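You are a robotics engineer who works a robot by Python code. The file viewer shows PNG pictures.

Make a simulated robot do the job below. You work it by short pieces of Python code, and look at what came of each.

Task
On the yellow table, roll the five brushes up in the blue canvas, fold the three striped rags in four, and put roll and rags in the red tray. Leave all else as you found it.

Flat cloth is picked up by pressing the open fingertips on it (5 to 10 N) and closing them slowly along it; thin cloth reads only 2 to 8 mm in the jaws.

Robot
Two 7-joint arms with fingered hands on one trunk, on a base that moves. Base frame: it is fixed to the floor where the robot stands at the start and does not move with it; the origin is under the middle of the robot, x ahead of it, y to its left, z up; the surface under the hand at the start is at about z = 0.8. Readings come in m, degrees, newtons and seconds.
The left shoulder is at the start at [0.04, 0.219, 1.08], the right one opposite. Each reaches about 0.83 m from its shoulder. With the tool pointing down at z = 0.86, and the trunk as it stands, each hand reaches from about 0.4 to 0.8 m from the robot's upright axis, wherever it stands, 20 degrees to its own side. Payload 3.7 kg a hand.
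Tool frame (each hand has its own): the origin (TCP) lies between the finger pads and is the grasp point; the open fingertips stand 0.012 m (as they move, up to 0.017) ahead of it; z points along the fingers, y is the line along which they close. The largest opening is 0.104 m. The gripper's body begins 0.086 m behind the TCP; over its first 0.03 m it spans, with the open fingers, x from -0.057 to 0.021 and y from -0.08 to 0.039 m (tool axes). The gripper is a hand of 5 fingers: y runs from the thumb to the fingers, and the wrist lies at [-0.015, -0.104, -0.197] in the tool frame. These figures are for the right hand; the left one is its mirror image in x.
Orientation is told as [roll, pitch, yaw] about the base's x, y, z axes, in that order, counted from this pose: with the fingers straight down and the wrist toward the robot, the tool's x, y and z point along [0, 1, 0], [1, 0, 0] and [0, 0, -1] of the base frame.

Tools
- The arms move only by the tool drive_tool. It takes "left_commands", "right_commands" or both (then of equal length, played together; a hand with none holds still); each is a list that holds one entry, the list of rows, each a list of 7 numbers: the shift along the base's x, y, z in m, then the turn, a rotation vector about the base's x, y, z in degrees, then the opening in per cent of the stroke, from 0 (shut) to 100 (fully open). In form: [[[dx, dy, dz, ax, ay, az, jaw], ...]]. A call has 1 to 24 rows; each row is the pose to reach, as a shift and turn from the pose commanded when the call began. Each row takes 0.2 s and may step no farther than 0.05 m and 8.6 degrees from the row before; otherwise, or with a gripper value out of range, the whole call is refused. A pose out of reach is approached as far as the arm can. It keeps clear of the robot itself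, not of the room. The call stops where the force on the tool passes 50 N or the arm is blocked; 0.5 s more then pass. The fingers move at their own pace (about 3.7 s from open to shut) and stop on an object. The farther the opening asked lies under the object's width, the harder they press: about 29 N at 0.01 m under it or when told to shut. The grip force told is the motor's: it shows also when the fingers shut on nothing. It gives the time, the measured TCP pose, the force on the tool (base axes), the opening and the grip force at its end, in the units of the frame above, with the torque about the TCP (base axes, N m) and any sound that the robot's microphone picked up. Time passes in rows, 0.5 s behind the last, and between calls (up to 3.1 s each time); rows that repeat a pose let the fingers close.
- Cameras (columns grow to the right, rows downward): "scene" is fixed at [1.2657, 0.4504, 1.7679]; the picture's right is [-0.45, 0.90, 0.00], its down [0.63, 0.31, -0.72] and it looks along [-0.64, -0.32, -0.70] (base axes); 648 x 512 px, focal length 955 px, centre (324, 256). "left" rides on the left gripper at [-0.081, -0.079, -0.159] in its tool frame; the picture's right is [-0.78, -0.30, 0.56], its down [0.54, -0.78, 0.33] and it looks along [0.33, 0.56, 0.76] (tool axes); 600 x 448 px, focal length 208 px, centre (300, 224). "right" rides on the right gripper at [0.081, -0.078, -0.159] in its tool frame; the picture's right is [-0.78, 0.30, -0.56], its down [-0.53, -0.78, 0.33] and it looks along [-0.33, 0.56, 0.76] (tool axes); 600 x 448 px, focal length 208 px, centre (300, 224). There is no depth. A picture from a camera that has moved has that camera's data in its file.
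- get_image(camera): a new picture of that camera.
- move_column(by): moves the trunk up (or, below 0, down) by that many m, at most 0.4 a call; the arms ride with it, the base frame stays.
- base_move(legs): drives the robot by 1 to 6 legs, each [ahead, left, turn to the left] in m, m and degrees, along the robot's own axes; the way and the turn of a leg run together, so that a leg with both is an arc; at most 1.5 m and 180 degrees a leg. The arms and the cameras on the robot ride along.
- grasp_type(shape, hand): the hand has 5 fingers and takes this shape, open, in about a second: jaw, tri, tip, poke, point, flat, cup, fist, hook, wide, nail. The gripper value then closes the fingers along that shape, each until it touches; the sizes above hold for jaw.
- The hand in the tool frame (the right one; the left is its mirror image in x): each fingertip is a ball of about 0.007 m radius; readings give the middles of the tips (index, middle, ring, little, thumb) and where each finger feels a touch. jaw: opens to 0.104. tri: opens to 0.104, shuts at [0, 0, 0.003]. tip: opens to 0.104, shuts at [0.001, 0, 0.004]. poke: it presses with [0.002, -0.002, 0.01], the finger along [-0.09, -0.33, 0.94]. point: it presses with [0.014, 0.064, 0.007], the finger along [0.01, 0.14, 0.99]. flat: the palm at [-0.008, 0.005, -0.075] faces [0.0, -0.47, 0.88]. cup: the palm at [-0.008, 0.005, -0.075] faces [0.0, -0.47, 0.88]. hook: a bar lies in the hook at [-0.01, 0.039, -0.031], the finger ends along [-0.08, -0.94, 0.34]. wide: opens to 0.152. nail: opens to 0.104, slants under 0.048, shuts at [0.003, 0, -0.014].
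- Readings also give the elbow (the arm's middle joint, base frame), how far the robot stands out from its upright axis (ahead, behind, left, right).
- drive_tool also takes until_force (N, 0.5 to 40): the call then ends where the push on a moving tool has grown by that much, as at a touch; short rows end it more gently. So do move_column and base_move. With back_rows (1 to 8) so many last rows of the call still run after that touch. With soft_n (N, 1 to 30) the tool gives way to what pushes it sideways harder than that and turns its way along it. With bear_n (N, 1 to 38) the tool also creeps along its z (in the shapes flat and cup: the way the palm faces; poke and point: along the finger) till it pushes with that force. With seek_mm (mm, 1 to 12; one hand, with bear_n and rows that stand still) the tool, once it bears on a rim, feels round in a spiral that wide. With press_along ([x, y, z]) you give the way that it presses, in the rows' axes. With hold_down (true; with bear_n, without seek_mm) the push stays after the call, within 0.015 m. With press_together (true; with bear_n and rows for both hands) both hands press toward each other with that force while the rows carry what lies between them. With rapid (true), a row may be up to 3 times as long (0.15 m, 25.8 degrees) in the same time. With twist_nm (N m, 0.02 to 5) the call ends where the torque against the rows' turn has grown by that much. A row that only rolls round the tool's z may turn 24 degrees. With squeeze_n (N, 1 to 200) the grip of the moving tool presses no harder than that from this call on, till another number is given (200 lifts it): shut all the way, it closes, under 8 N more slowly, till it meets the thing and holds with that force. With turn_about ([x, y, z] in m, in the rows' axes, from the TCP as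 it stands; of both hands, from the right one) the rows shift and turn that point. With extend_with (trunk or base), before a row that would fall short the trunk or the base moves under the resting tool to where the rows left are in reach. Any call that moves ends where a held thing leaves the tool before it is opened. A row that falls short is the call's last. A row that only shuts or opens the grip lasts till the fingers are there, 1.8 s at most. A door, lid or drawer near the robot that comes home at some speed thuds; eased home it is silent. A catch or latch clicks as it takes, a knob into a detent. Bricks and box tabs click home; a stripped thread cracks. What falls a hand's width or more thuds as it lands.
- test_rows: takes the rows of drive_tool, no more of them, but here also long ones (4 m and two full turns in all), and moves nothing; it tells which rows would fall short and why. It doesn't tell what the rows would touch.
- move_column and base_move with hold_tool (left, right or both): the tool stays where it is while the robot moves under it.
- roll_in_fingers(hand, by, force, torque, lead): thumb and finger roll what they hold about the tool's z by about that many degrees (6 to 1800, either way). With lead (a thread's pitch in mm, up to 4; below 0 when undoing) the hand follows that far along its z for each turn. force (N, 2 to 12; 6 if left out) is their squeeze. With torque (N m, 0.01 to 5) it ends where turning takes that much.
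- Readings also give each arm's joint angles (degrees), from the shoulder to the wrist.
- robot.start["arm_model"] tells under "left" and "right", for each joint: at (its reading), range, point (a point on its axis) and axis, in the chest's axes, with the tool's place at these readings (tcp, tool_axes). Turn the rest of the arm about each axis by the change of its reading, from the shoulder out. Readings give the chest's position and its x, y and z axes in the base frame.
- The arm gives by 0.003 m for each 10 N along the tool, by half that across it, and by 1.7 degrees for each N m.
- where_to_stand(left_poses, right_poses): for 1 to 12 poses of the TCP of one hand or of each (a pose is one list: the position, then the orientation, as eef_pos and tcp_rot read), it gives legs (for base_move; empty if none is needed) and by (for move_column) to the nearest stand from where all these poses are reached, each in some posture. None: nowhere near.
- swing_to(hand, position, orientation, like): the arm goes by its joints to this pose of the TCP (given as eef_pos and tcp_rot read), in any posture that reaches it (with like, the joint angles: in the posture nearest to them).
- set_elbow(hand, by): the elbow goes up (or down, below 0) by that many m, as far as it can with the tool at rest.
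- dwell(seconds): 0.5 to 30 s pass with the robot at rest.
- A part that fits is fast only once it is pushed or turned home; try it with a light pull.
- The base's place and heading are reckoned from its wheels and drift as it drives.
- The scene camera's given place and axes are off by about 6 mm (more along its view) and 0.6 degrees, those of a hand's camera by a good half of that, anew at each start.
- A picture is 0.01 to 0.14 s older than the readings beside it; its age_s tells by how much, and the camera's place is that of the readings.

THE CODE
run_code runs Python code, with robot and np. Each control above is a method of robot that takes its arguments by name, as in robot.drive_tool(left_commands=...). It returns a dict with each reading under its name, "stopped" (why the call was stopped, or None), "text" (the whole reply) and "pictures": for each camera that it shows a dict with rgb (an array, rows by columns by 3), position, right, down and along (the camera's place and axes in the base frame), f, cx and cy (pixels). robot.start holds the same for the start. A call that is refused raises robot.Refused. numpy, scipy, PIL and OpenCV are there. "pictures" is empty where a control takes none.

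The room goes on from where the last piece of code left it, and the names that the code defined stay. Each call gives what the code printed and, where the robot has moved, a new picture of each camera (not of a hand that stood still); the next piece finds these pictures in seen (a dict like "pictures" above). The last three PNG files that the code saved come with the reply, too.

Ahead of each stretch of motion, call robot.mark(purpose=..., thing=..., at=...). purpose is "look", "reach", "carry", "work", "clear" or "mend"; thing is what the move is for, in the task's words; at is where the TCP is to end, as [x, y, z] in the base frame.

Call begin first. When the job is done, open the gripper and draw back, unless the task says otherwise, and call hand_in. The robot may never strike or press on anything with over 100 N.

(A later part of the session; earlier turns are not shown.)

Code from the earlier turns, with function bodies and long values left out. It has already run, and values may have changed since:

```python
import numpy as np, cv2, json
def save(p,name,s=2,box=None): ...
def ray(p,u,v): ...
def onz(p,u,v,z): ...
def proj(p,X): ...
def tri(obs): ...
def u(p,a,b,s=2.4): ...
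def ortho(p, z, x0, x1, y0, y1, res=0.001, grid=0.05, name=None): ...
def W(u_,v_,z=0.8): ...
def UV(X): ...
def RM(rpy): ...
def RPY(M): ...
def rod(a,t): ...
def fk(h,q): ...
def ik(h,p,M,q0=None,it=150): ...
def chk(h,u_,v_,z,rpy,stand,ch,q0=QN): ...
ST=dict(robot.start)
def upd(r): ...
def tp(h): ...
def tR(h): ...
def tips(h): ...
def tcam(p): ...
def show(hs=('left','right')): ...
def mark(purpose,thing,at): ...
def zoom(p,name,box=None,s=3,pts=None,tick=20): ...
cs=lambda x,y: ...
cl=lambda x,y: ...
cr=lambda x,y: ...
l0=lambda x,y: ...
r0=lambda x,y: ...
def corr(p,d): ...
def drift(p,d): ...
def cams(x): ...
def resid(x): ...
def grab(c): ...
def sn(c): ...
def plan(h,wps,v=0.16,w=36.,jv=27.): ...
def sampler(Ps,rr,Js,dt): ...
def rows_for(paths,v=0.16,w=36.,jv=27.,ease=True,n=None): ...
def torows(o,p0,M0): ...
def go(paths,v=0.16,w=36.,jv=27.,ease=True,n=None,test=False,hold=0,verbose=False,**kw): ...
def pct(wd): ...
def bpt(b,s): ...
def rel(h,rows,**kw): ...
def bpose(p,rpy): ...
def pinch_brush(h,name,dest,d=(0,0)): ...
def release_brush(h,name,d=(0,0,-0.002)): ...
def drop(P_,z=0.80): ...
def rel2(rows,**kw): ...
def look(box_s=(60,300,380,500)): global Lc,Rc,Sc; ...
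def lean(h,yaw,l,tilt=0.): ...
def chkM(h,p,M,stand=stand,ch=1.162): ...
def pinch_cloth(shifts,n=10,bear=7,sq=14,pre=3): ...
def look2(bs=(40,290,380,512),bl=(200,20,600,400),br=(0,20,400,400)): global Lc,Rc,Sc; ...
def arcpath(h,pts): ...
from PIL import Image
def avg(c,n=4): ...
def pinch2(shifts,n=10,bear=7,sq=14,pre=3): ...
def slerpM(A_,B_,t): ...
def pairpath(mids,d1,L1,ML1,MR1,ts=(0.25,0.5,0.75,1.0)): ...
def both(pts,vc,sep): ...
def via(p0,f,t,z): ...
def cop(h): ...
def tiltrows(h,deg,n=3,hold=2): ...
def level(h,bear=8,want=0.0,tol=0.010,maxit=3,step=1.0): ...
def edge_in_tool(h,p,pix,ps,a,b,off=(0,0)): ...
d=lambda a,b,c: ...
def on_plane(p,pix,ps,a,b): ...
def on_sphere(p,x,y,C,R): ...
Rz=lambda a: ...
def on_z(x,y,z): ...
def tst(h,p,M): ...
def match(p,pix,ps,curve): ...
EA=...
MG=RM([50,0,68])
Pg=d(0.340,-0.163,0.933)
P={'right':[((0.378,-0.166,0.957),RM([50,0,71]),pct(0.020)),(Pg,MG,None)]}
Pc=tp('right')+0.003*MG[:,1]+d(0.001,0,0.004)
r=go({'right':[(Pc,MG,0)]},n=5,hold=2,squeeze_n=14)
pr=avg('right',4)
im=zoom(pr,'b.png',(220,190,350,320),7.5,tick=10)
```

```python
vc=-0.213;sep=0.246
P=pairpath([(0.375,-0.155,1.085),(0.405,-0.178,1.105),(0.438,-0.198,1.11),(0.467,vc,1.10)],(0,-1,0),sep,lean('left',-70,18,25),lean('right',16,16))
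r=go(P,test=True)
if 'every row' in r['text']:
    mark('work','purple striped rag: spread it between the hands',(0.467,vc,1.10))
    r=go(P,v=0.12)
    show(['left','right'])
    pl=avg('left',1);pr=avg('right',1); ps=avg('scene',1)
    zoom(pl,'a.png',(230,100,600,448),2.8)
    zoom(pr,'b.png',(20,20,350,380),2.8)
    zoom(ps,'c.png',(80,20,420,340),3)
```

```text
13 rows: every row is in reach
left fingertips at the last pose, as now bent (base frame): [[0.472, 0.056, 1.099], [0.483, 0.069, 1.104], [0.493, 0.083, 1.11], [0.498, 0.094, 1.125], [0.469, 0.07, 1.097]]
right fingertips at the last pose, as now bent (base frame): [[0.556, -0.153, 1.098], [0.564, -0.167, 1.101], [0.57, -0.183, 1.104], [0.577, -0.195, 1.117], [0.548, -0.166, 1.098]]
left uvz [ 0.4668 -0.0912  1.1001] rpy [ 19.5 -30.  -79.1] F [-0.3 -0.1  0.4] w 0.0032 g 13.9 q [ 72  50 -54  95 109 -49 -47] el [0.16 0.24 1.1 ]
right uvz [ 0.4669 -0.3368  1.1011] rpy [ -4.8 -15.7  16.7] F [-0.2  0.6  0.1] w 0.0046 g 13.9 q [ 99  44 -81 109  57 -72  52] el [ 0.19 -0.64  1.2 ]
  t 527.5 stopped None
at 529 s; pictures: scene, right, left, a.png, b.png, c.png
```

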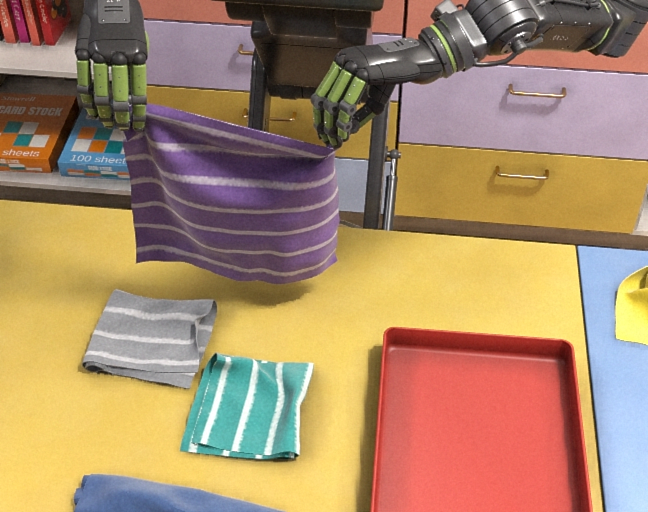

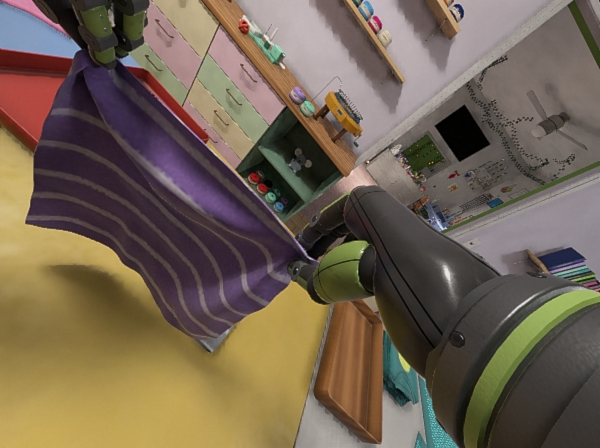

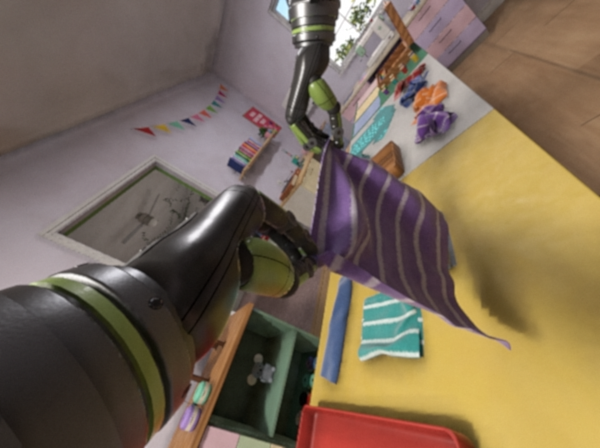

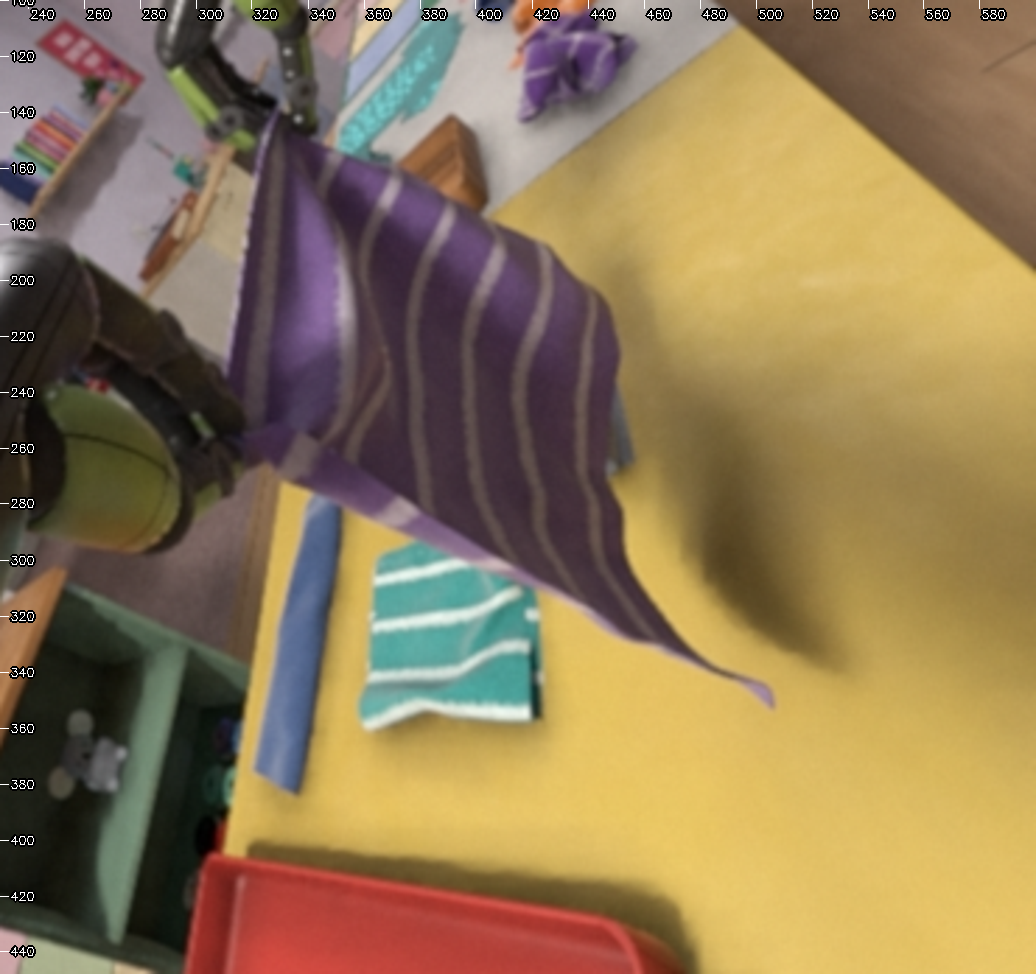

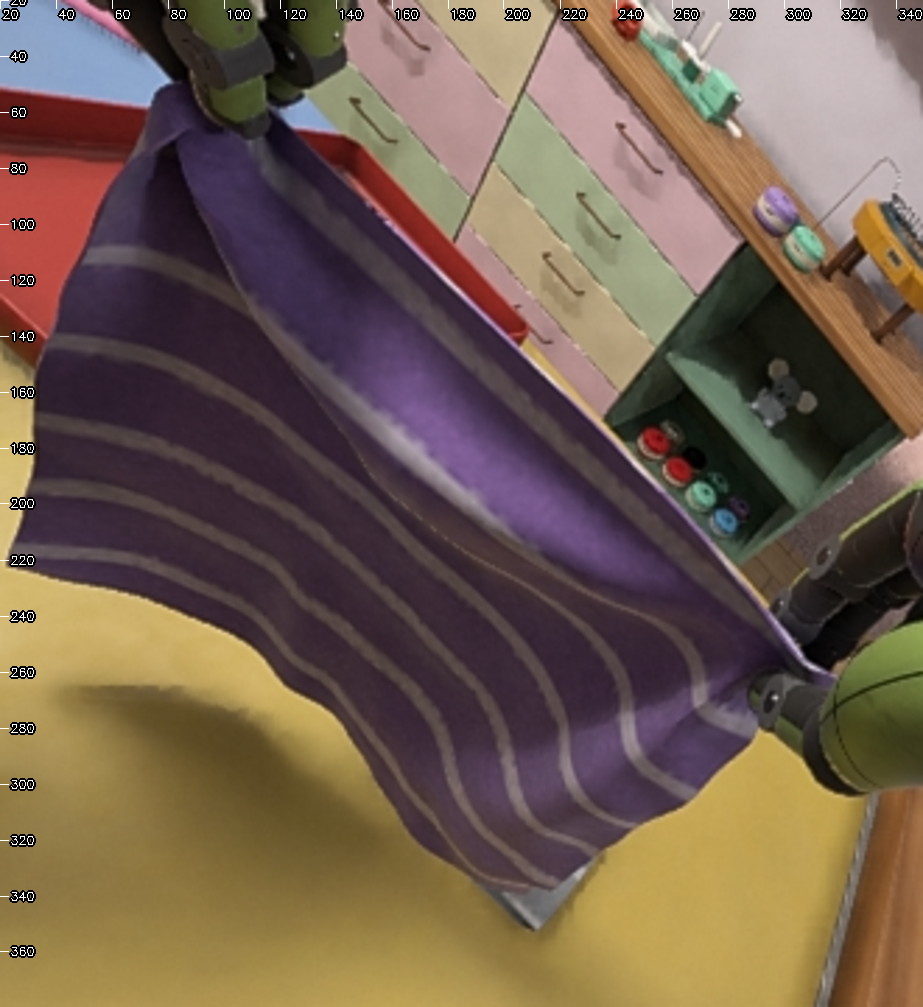

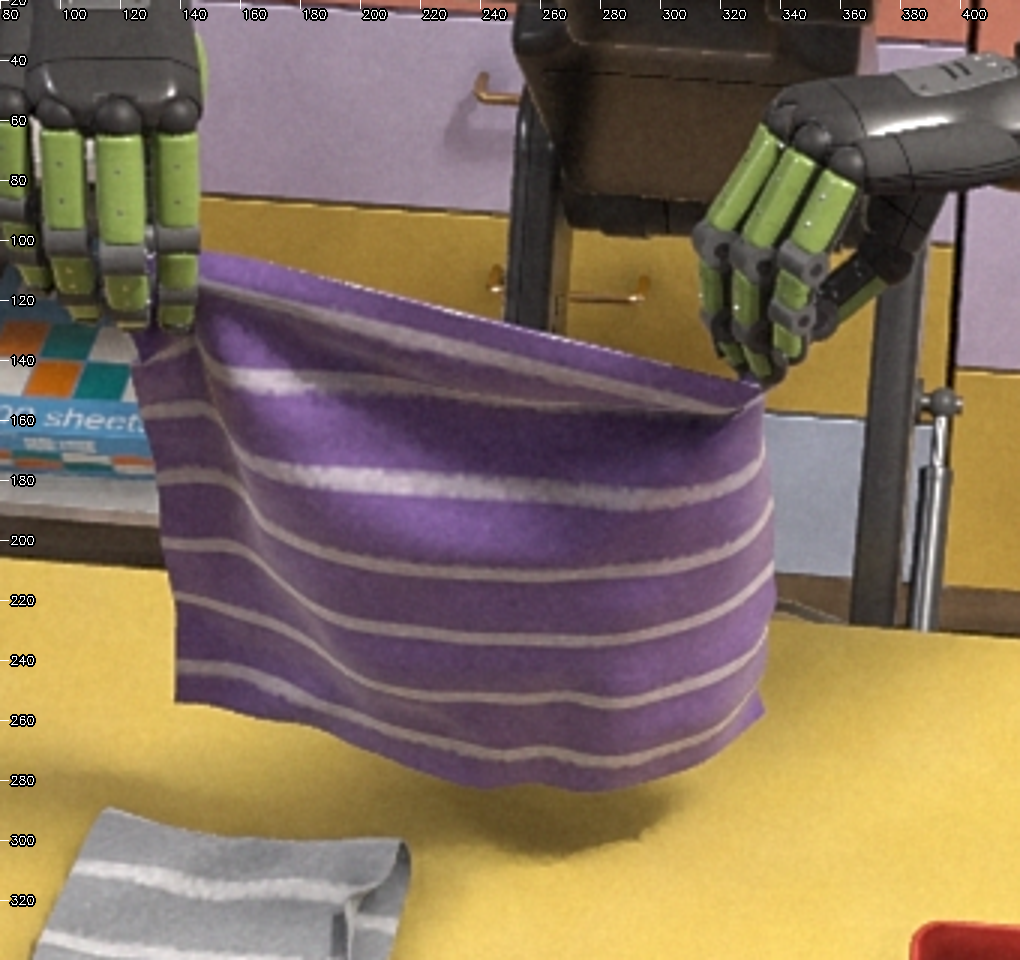

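```python
sep=0.245
W=[(0.475,1.09),(0.44,1.048),(0.36,0.98),(0.28,0.92)]
P={'left':[((u_,vc+sep/2,z_),lean('left',y_,l_,t_),None) for (u_,z_),(y_,l_,t_) in zip(W,[(-70,20,25),(-68,22,24),(-64,22,22),(-60,20,20)])],
   'right':[((u_,vc-sep/2,z_),lean('right',y_,l_),None) for (u_,z_),(y_,l_) in zip(W,[(16,15),(18,11),(24,4),(32,-2)])]}
r=go(P,test=True)
if 'every row' in r['text']:
    mark('work','purple striped rag: lay its lower half flat',(0.28,vc,0.92))
    r=go(P,v=0.12)
    show(['left','right'])
    pl=avg('left',2);pr=avg('right',2); ps=avg('scene',3)
    zoom(pl,'a.png',(230,100,560,400),3)
    zoom(pr,'b.png',(60,0,380,300),3.2)
    zoom(ps,'c.png',(110,80,400,330),3.8)
```

```text
10 rows: every row is in reach
left fingertips at the last pose, as now bent (base frame): [[0.297, -0.004, 0.919], [0.307, 0.01, 0.924], [0.313, 0.026, 0.93], [0.316, 0.037, 0.945], [0.292, 0.009, 0.917]]
right fingertips at the last pose, as now bent (base frame): [[0.375, -0.214, 0.915], [0.388, -0.225, 0.916], [0.399, -0.237, 0.919], [0.412, -0.245, 0.93], [0.372, -0.227, 0.919]]
left uvz [ 0.2796 -0.0905  0.9208] rpy [ 19.5 -28.7 -68.4] F [ 0.1 -0.3  0.6] w 0.0032 g 13.9 q [ 26  74 -51 139  37 -20   8] el [0.   0.3  1.07]
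right uvz [ 0.2797 -0.3353  0.9193] rpy [ 0.9  1.8 31.7] F [-0.   0.5  0. ] w 0.0046 g 14.5 q [ 81  57 -90 137  54 -66  55] el [ 0.14 -0.69  1.13]
  t 533.2 stopped None
at 533 s; pictures: scene, right, left, a.png, b.png, c.png
```

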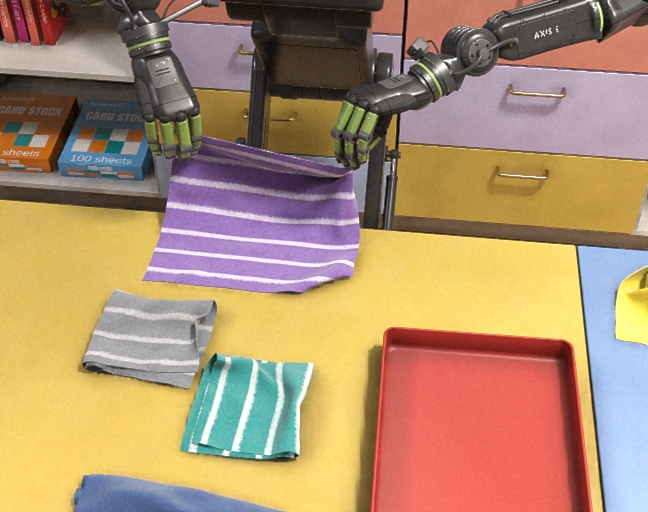

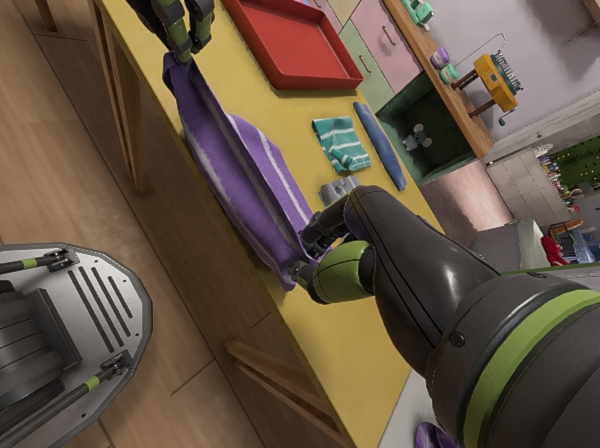

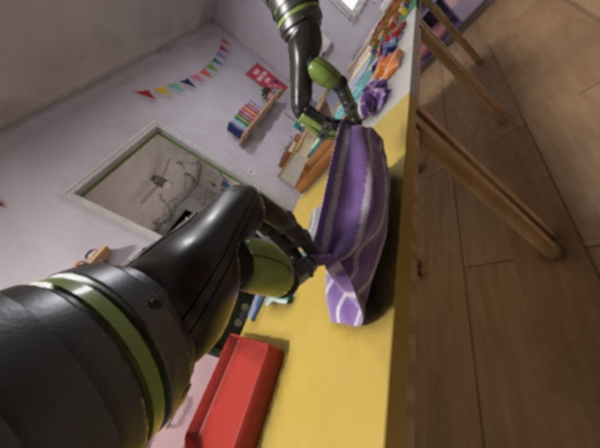

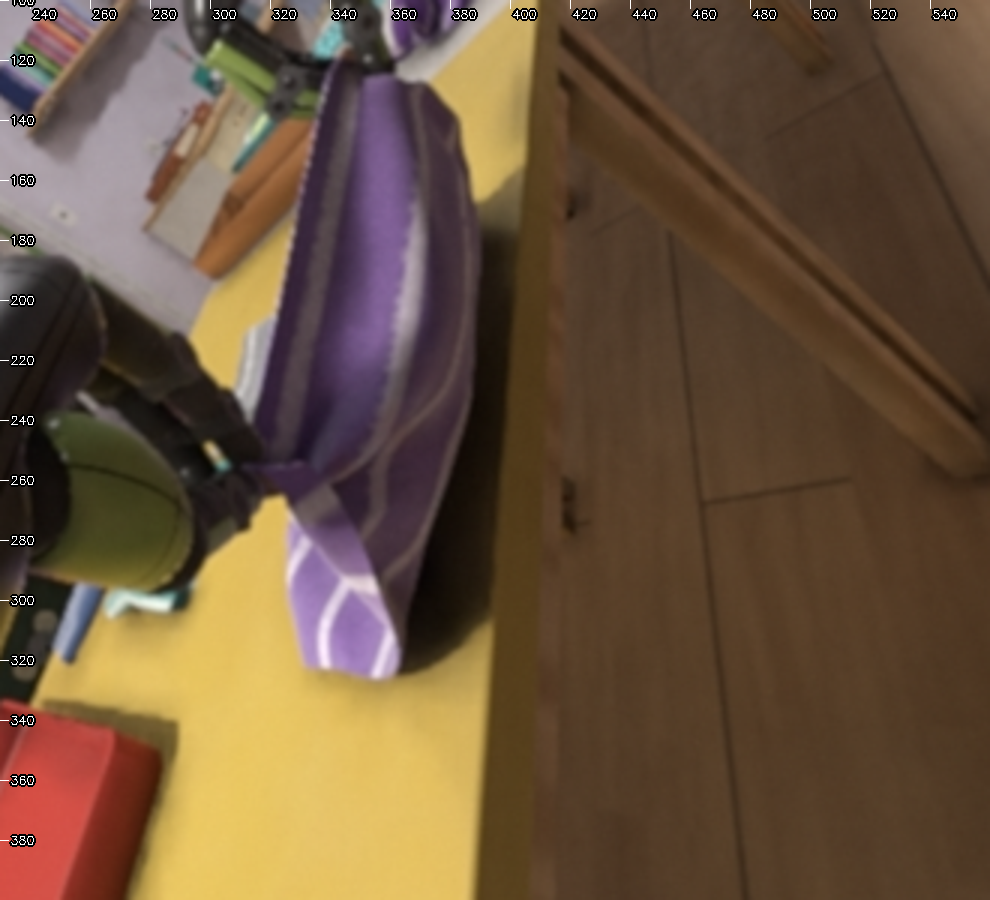

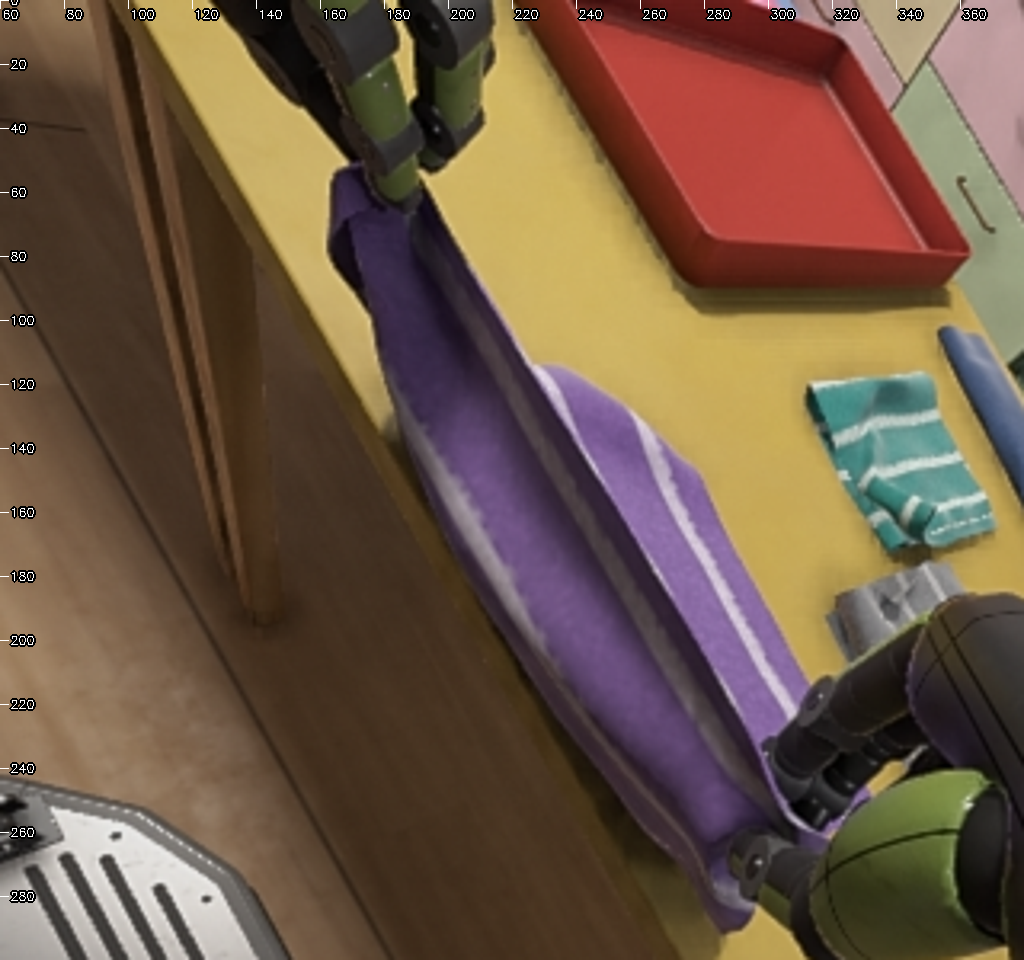

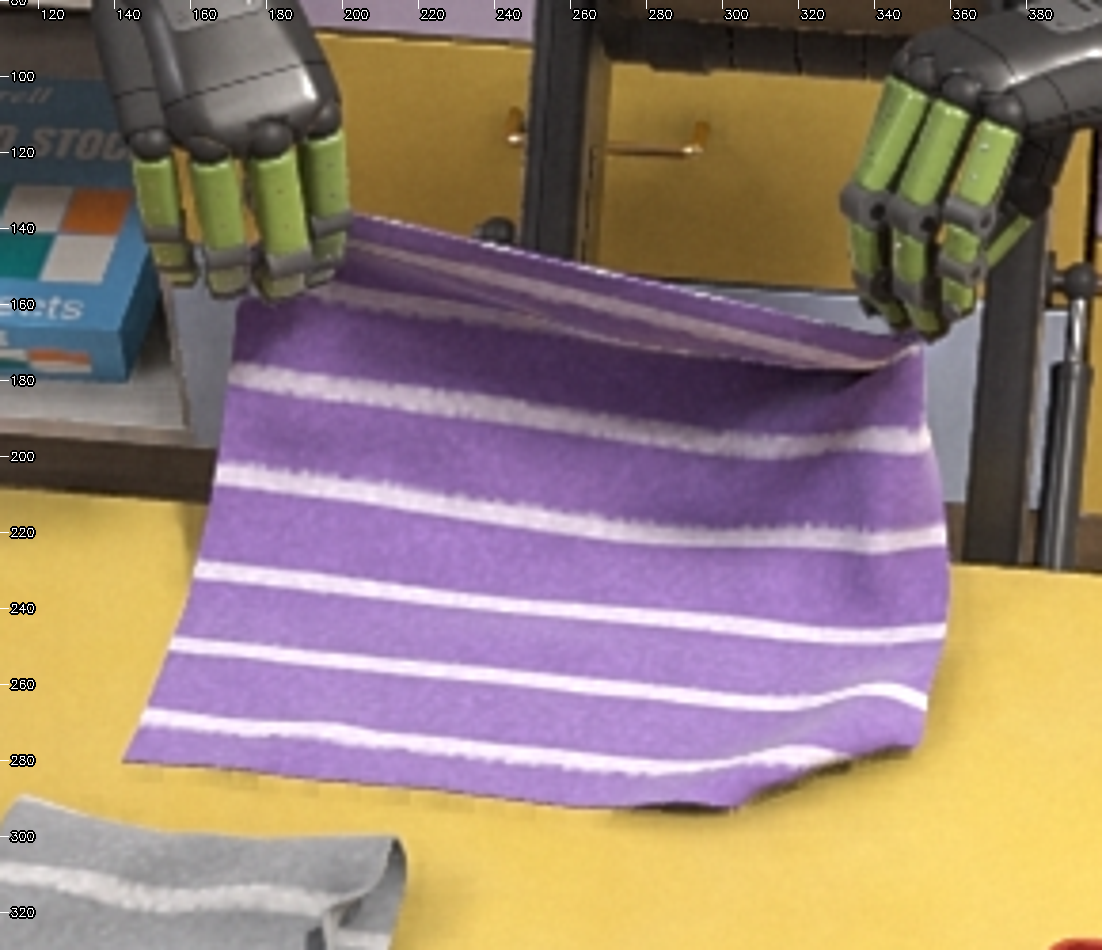

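```python
W=[(0.36,0.98),(0.45,1.06),(0.50,1.10)]
P={'left':[((u_,vc+sep/2,z_),lean('left',y_,l_,t_),None) for (u_,z_),(y_,l_,t_) in zip(W,[(-78,24,20),(-98,32,18),(-112,38,15)])],
   'right':[((u_,vc-sep/2,z_),lean('right',y_,l_),None) for (u_,z_),(y_,l_) in zip(W,[(24,4),(17,12),(14,17)])]}
r=go(P,test=True)
if 'every row' in r['text']:
    mark('mend','purple striped rag: lift it to free the tucked corner',(0.50,vc,1.10))
    r=go(P,v=0.13)
    show(['left','right'])
    pl=avg('left',2);pr=avg('right',2); ps=avg('scene',1)
    pl=avg('left',1);pr=avg('right',1); ps=avg('scene',1)
    zoom(pl,'a.png',(230,60,600,448),2.6)
    zoom(pr,'b.png',(0,20,350,380),2.8)
    zoom(ps,'c.png',(80,20,420,360),3)
```

```text
11 rows: every row is in reach
left fingertips at the last pose, as now bent (base frame): [[0.498, 0.072, 1.092], [0.512, 0.072, 1.103], [0.525, 0.074, 1.115], [0.53, 0.071, 1.134], [0.503, 0.084, 1.098]]
right fingertips at the last pose, as now bent (base frame): [[0.587, -0.141, 1.098], [0.595, -0.156, 1.101], [0.601, -0.171, 1.103], [0.608, -0.184, 1.116], [0.58, -0.154, 1.098]]
left uvz [ 0.5004 -0.0904  1.0999] rpy [  35.1    1.1 -116.1] F [-0.1 -0.2  0.5] w 0.0032 g 14.3 q [ 87  36 -62  72 111 -78 -92] el [0.22 0.18 1.16]
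right uvz [ 0.5005 -0.3362  1.1005] rpy [ -3.9 -16.6  14.9] F [-0.6  0.3 -0.2] w 0.0046 g 13.9 q [ 97  40 -80 102  56 -69  51] el [ 0.2  -0.62  1.2 ]
  t 536.3 stopped None
at 539 s; pictures: scene, right, left, a.png, b.png, c.png
```

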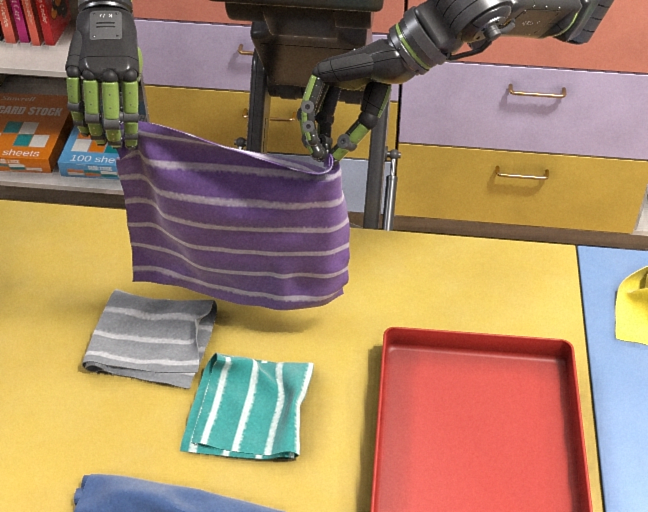

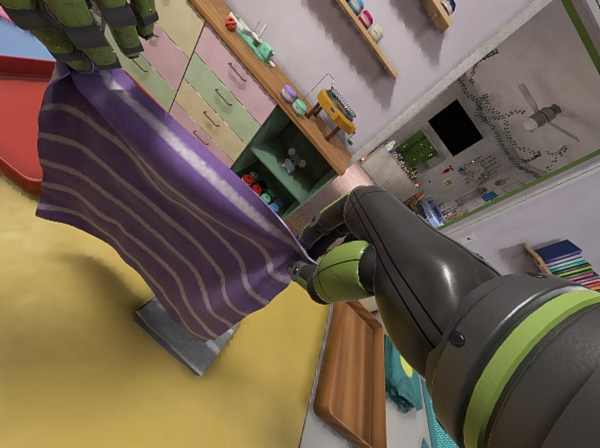

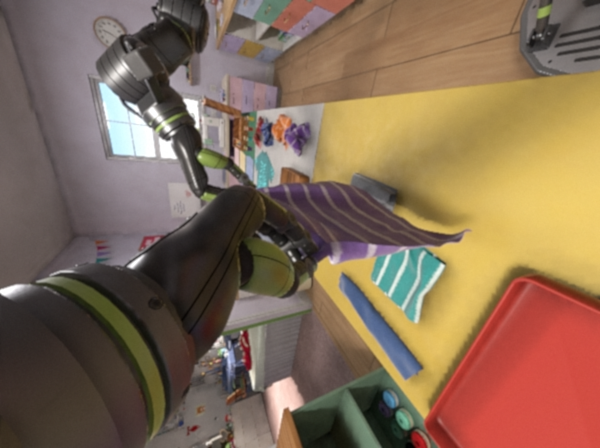

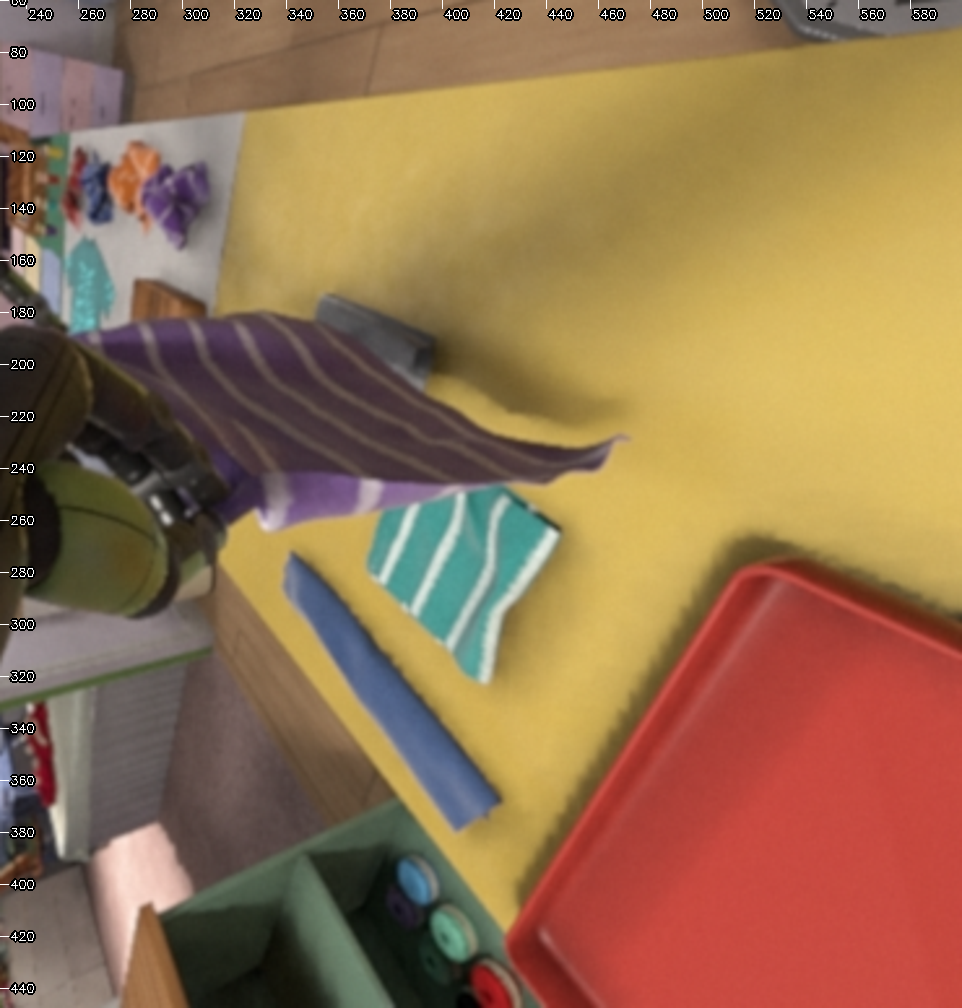

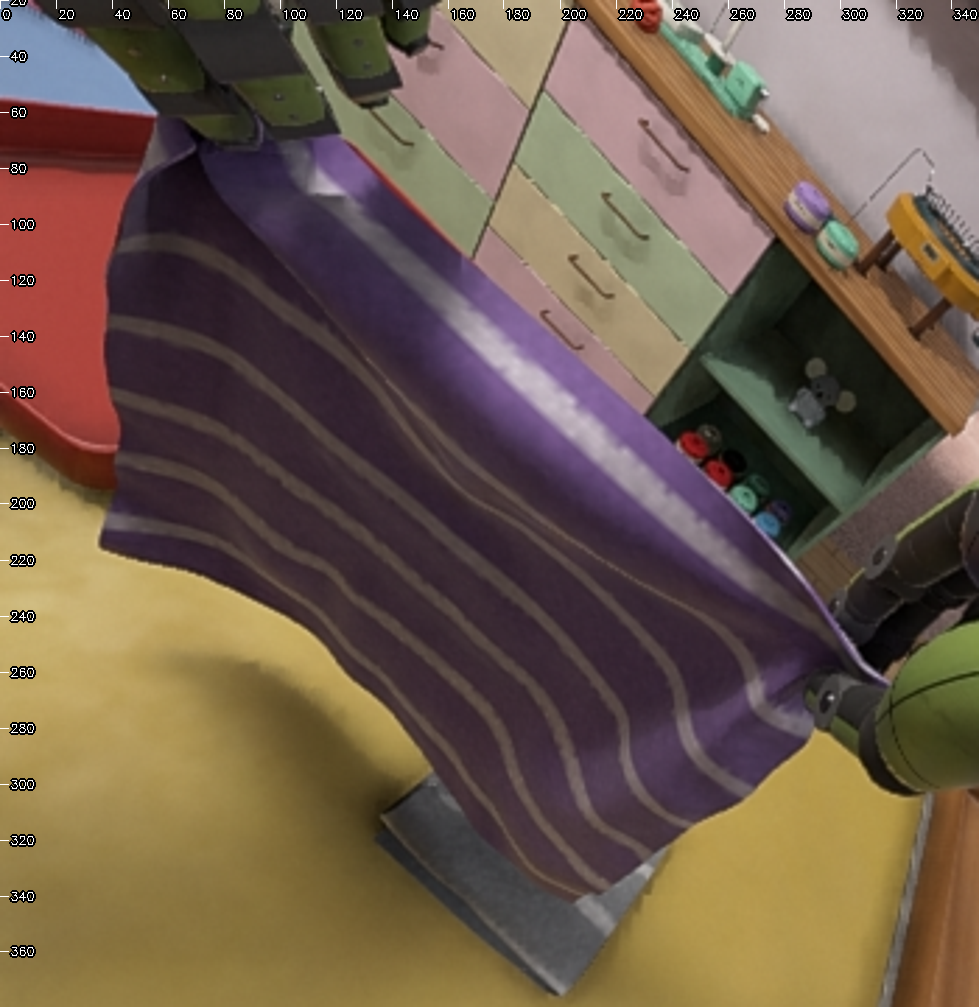

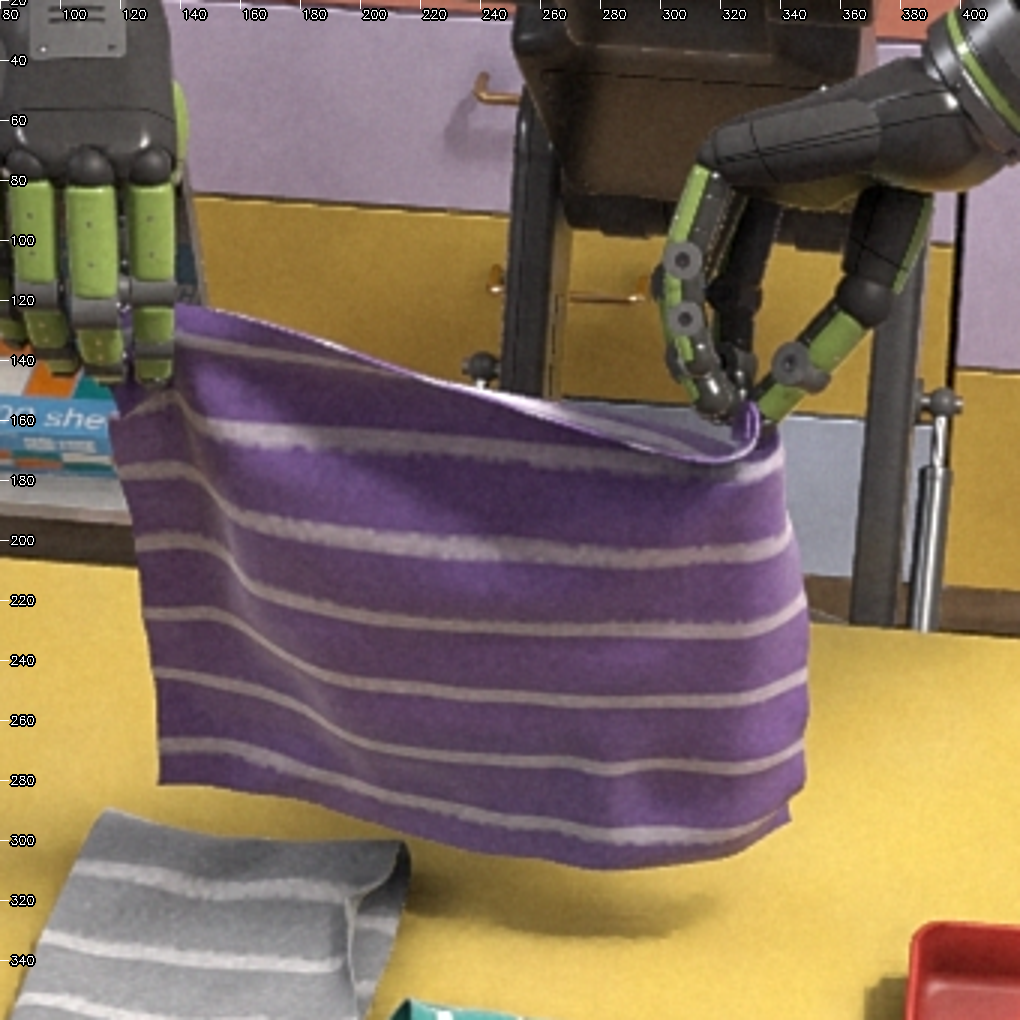

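```python
print(tri([(ps,343.5,294),(pr,35,216),(pl,471,228)]),tri([(ps,133,282),(pr,205,342)]))
WL=[(0.522,-0.092,1.066),(0.465,-0.091,1.045),(0.385,-0.0905,0.985),(0.303,-0.0905,0.922)]
WR=[(0.487,-0.334,1.072),(0.452,-0.335,1.05),(0.385,-0.3355,0.985),(0.303,-0.3355,0.922)]
P={'left':[(p,lean('left',y_,l_,t_),None) for p,(y_,l_,t_) in zip(WL,[(-114,40,15),(-114,40,15),(-108,34,15),(-100,26,15)])],
   'right':[(p,lean('right',y_,l_),None) for p,(y_,l_) in zip(WR,[(15,16),(17,12),(23,5),(30,-1)])]}
r=go(P,test=True)
if 'every row' in r['text']:
    mark('work','purple striped rag: lay its lower half flat',(0.303,vc,0.922))
    r=go(P,v=0.11)
    show(['left','right'])
    pl=avg('left',2);pr=avg('right',2); ps=avg('scene',3)
    zoom(pl,'a.png',(230,100,560,400),3)
    zoom(pr,'b.png',(60,0,380,300),3.2)
    zoom(ps,'c.png',(110,80,400,330),3.8)
```

```text
(array([ 0.4768, -0.082 ,  0.8497]), array([0.0047, 0.0063, 0.0028])) (array([ 0.4879, -0.3644,  0.8512]), array([0.0044, 0.0044]))
11 rows: every row is in reach
left fingertips at the last pose, as now bent (base frame): [[0.312, 0.004, 0.916], [0.328, 0.009, 0.925], [0.341, 0.015, 0.934], [0.349, 0.017, 0.951], [0.315, 0.018, 0.919]]
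right fingertips at the last pose, as now bent (base frame): [[0.397, -0.206, 0.917], [0.409, -0.217, 0.918], [0.42, -0.23, 0.921], [0.433, -0.238, 0.933], [0.393, -0.219, 0.921]]
left uvz [ 0.302  -0.0901  0.9208] rpy [  26.1   -9.3 -105.7] F [ 0.2 -0.1  0.5] w 0.0032 g 14.4 q [ 58  65 -68 122 103 -45 -70] el [0.08 0.28 1.09]
right uvz [ 0.3027 -0.3352  0.9216] rpy [ 0.2  0.9 29.9] F [-0.2  0.2  0. ] w 0.0046 g 14.2 q [ 82  55 -90 134  53 -66  55] el [ 0.14 -0.68  1.13]
  t 542.4 stopped None
at 543 s; pictures: scene, right, left, a.png, b.png, c.png
```

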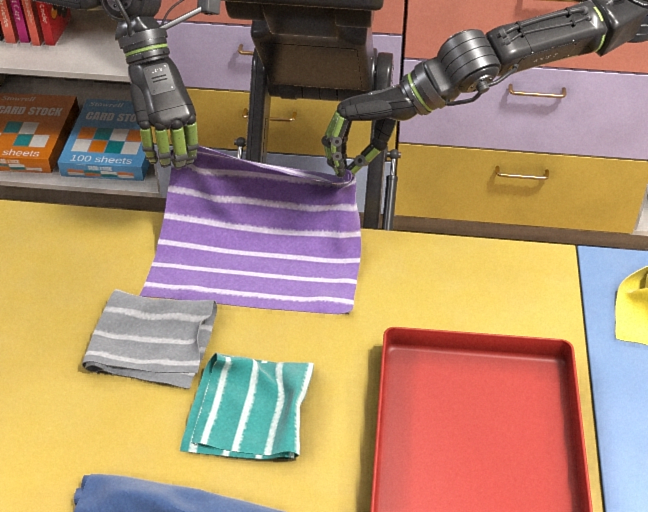

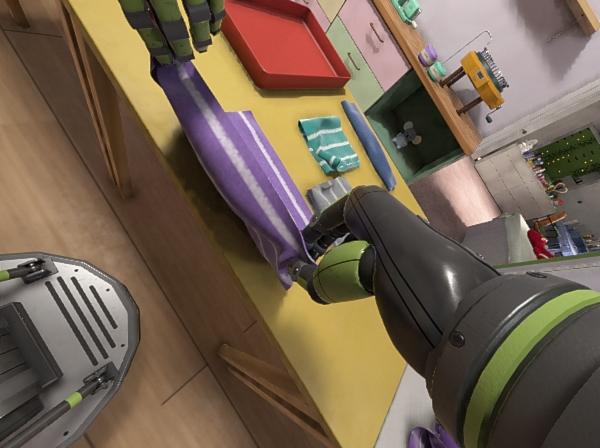

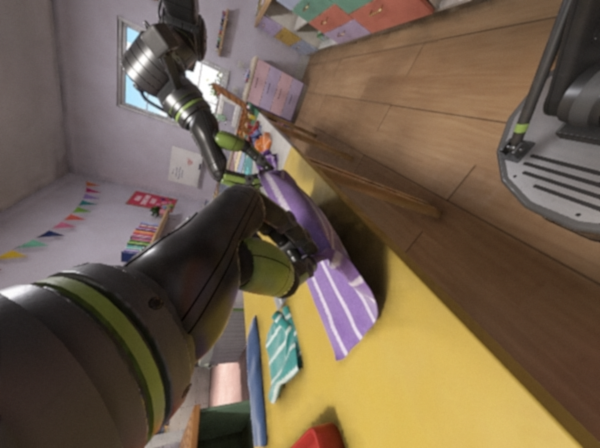

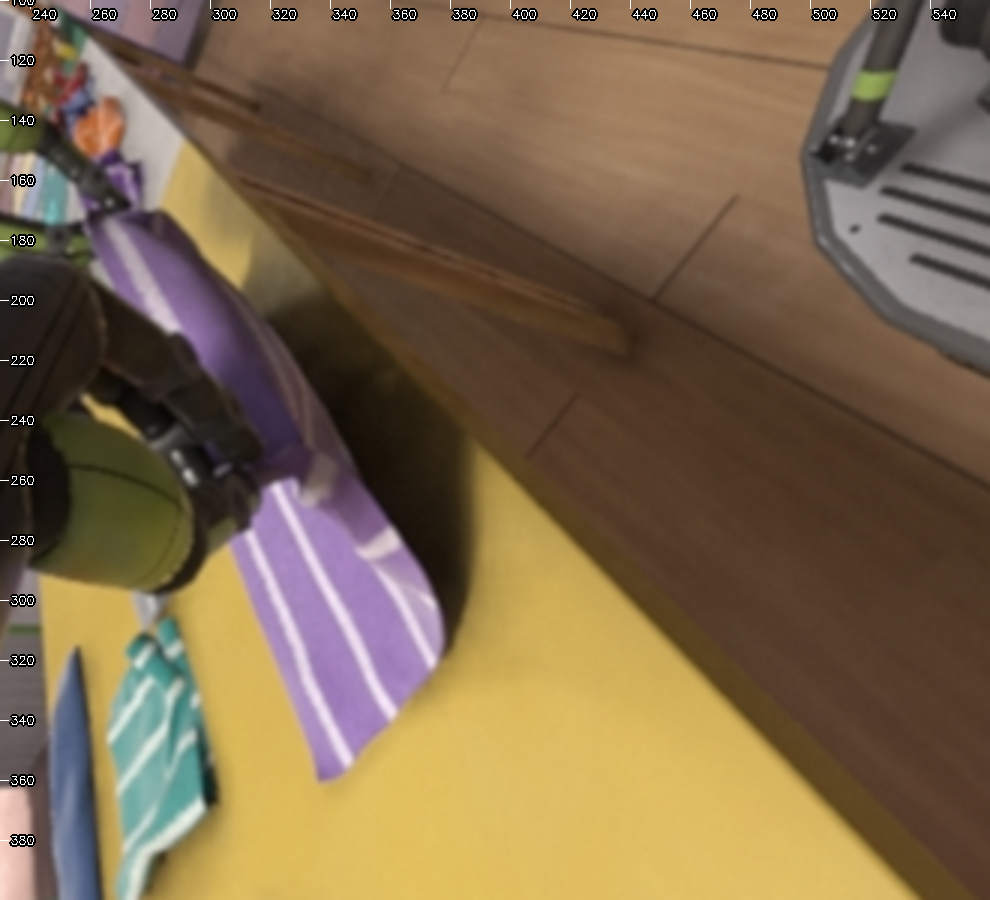

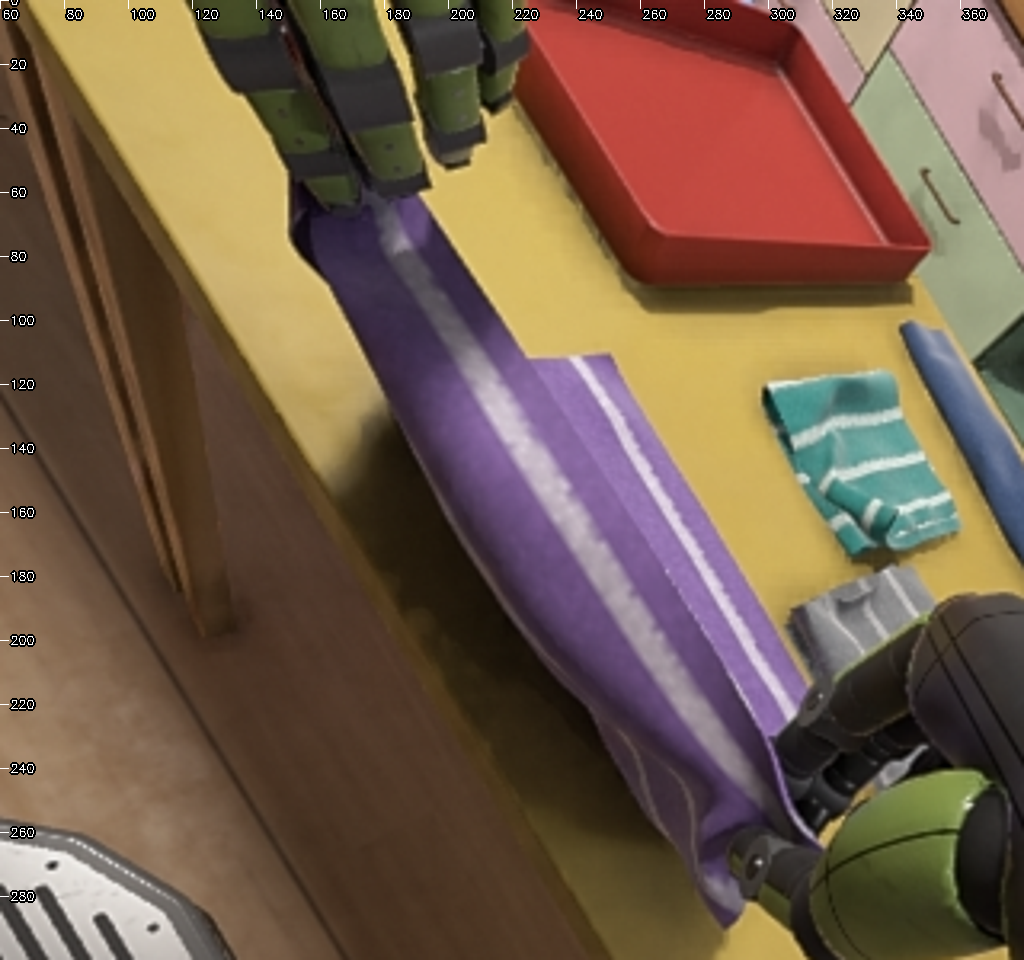

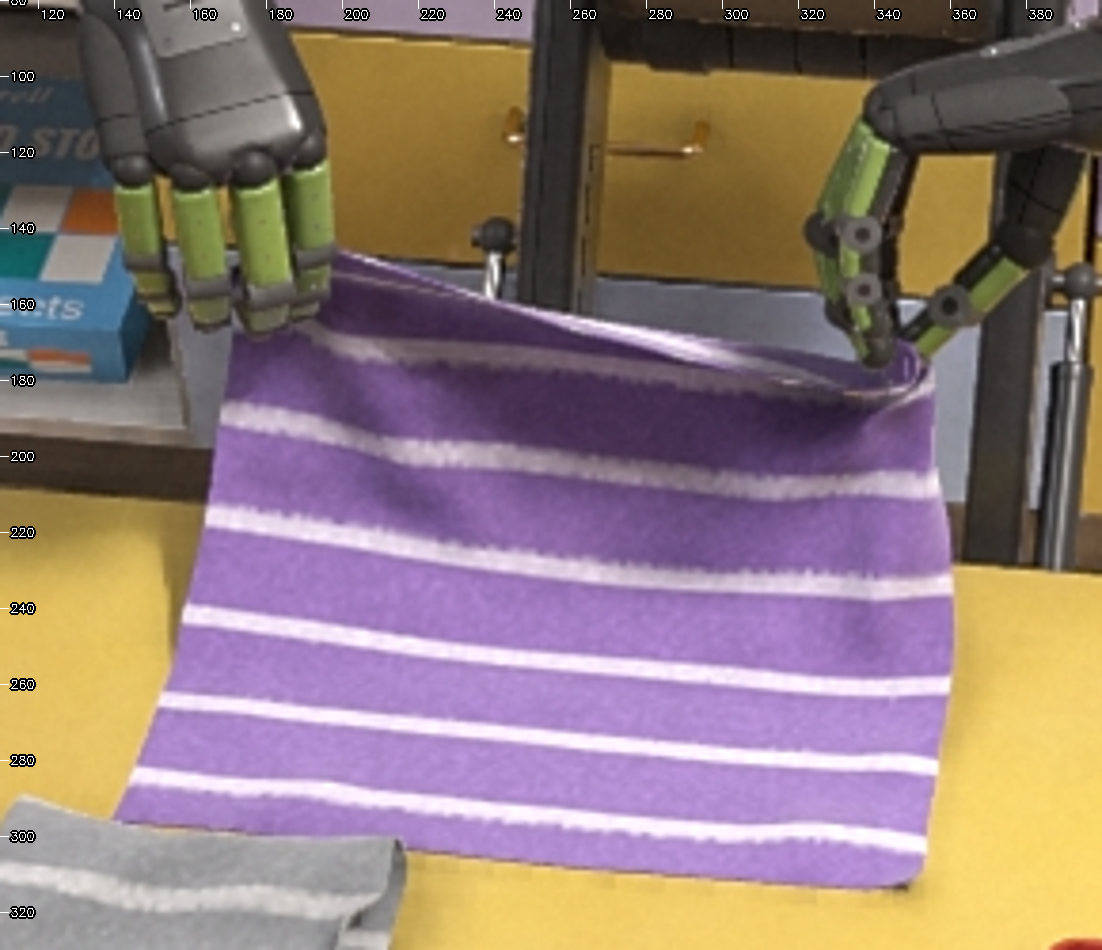

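```python
ps=avg('scene',4); pl=grab('left'); pr=grab('right')
show(['left','right'])
import inspect
zoom(ps,'a.png',(60,170,440,420),3)
```

```text
left uvz [ 0.302  -0.0901  0.9208] rpy [  26.1   -9.3 -105.7] F [ 0.2 -0.1  0.5] w 0.0032 g 14.4 q [ 58  65 -68 122 103 -45 -70] el [0.08 0.28 1.09]
right uvz [ 0.3027 -0.3352  0.9216] rpy [ 0.2  0.9 29.9] F [-0.2  0.2  0. ] w 0.0046 g 14.2 q [ 82  55 -90 134  53 -66  55] el [ 0.14 -0.68  1.13]
  t 542.4 stopped None
at 543 s; pictures: a.png
```

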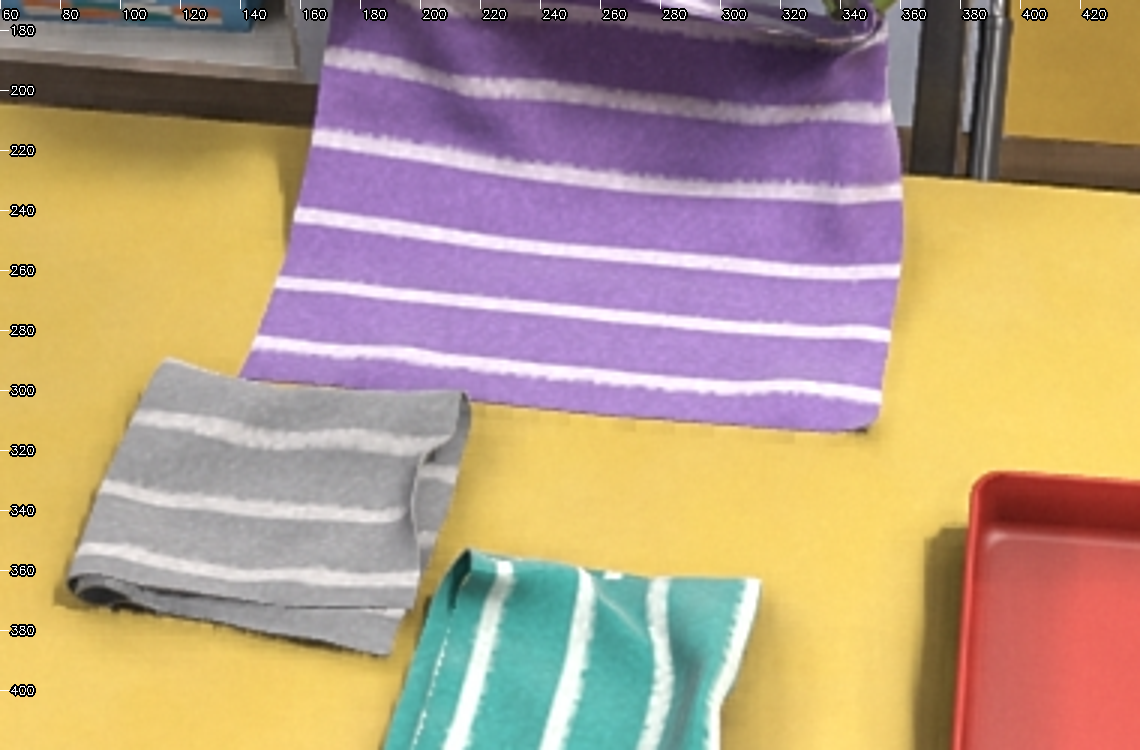

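```python
for q in [(140,296),(353,313.5),(216,303),(158,240),(360,260)]:
    print(q,np.round(onz(ps,*q,0.7995),4))
ortho(ps,0.7995,0.25,0.80,-0.5,0.1,res=0.0006,grid=0.05,name='a.png')
zoom(ps,'b.png',(80,40,440,330),3)
Image.fromarray(np.hstack([pl['rgb'],pr['rgb']])).save('c.png')
print(tips('left'),tips('right'))
```

```text
(140, 296) [ 0.4656 -0.3636  0.7995]
(353, 313.5) [ 0.4608 -0.0659  0.7995]
(216, 303) [ 0.4652 -0.2558  0.7995]
(158, 240) [ 0.3512 -0.3674  0.7995]
(360, 260) [ 0.3555 -0.067   0.7995]
[[ 0.29478587 -0.09834549  0.91534679]
 [ 0.3110317  -0.09932941  0.92403212]
 [ 0.32644851 -0.09848083  0.93283848]
 [ 0.33380551 -0.09896074  0.95083749]
 [ 0.30262031 -0.08717412  0.91909273]] [[ 0.30660222 -0.32579825  0.91789488]
 [ 0.31445349 -0.3415942   0.91995045]
 [ 0.32005674 -0.35671819  0.92113721]
 [ 0.3296889  -0.36887723  0.93314926]
 [ 0.29868578 -0.33820731  0.92127649]]
at 543 s; pictures: a.png, b.png, c.png
```

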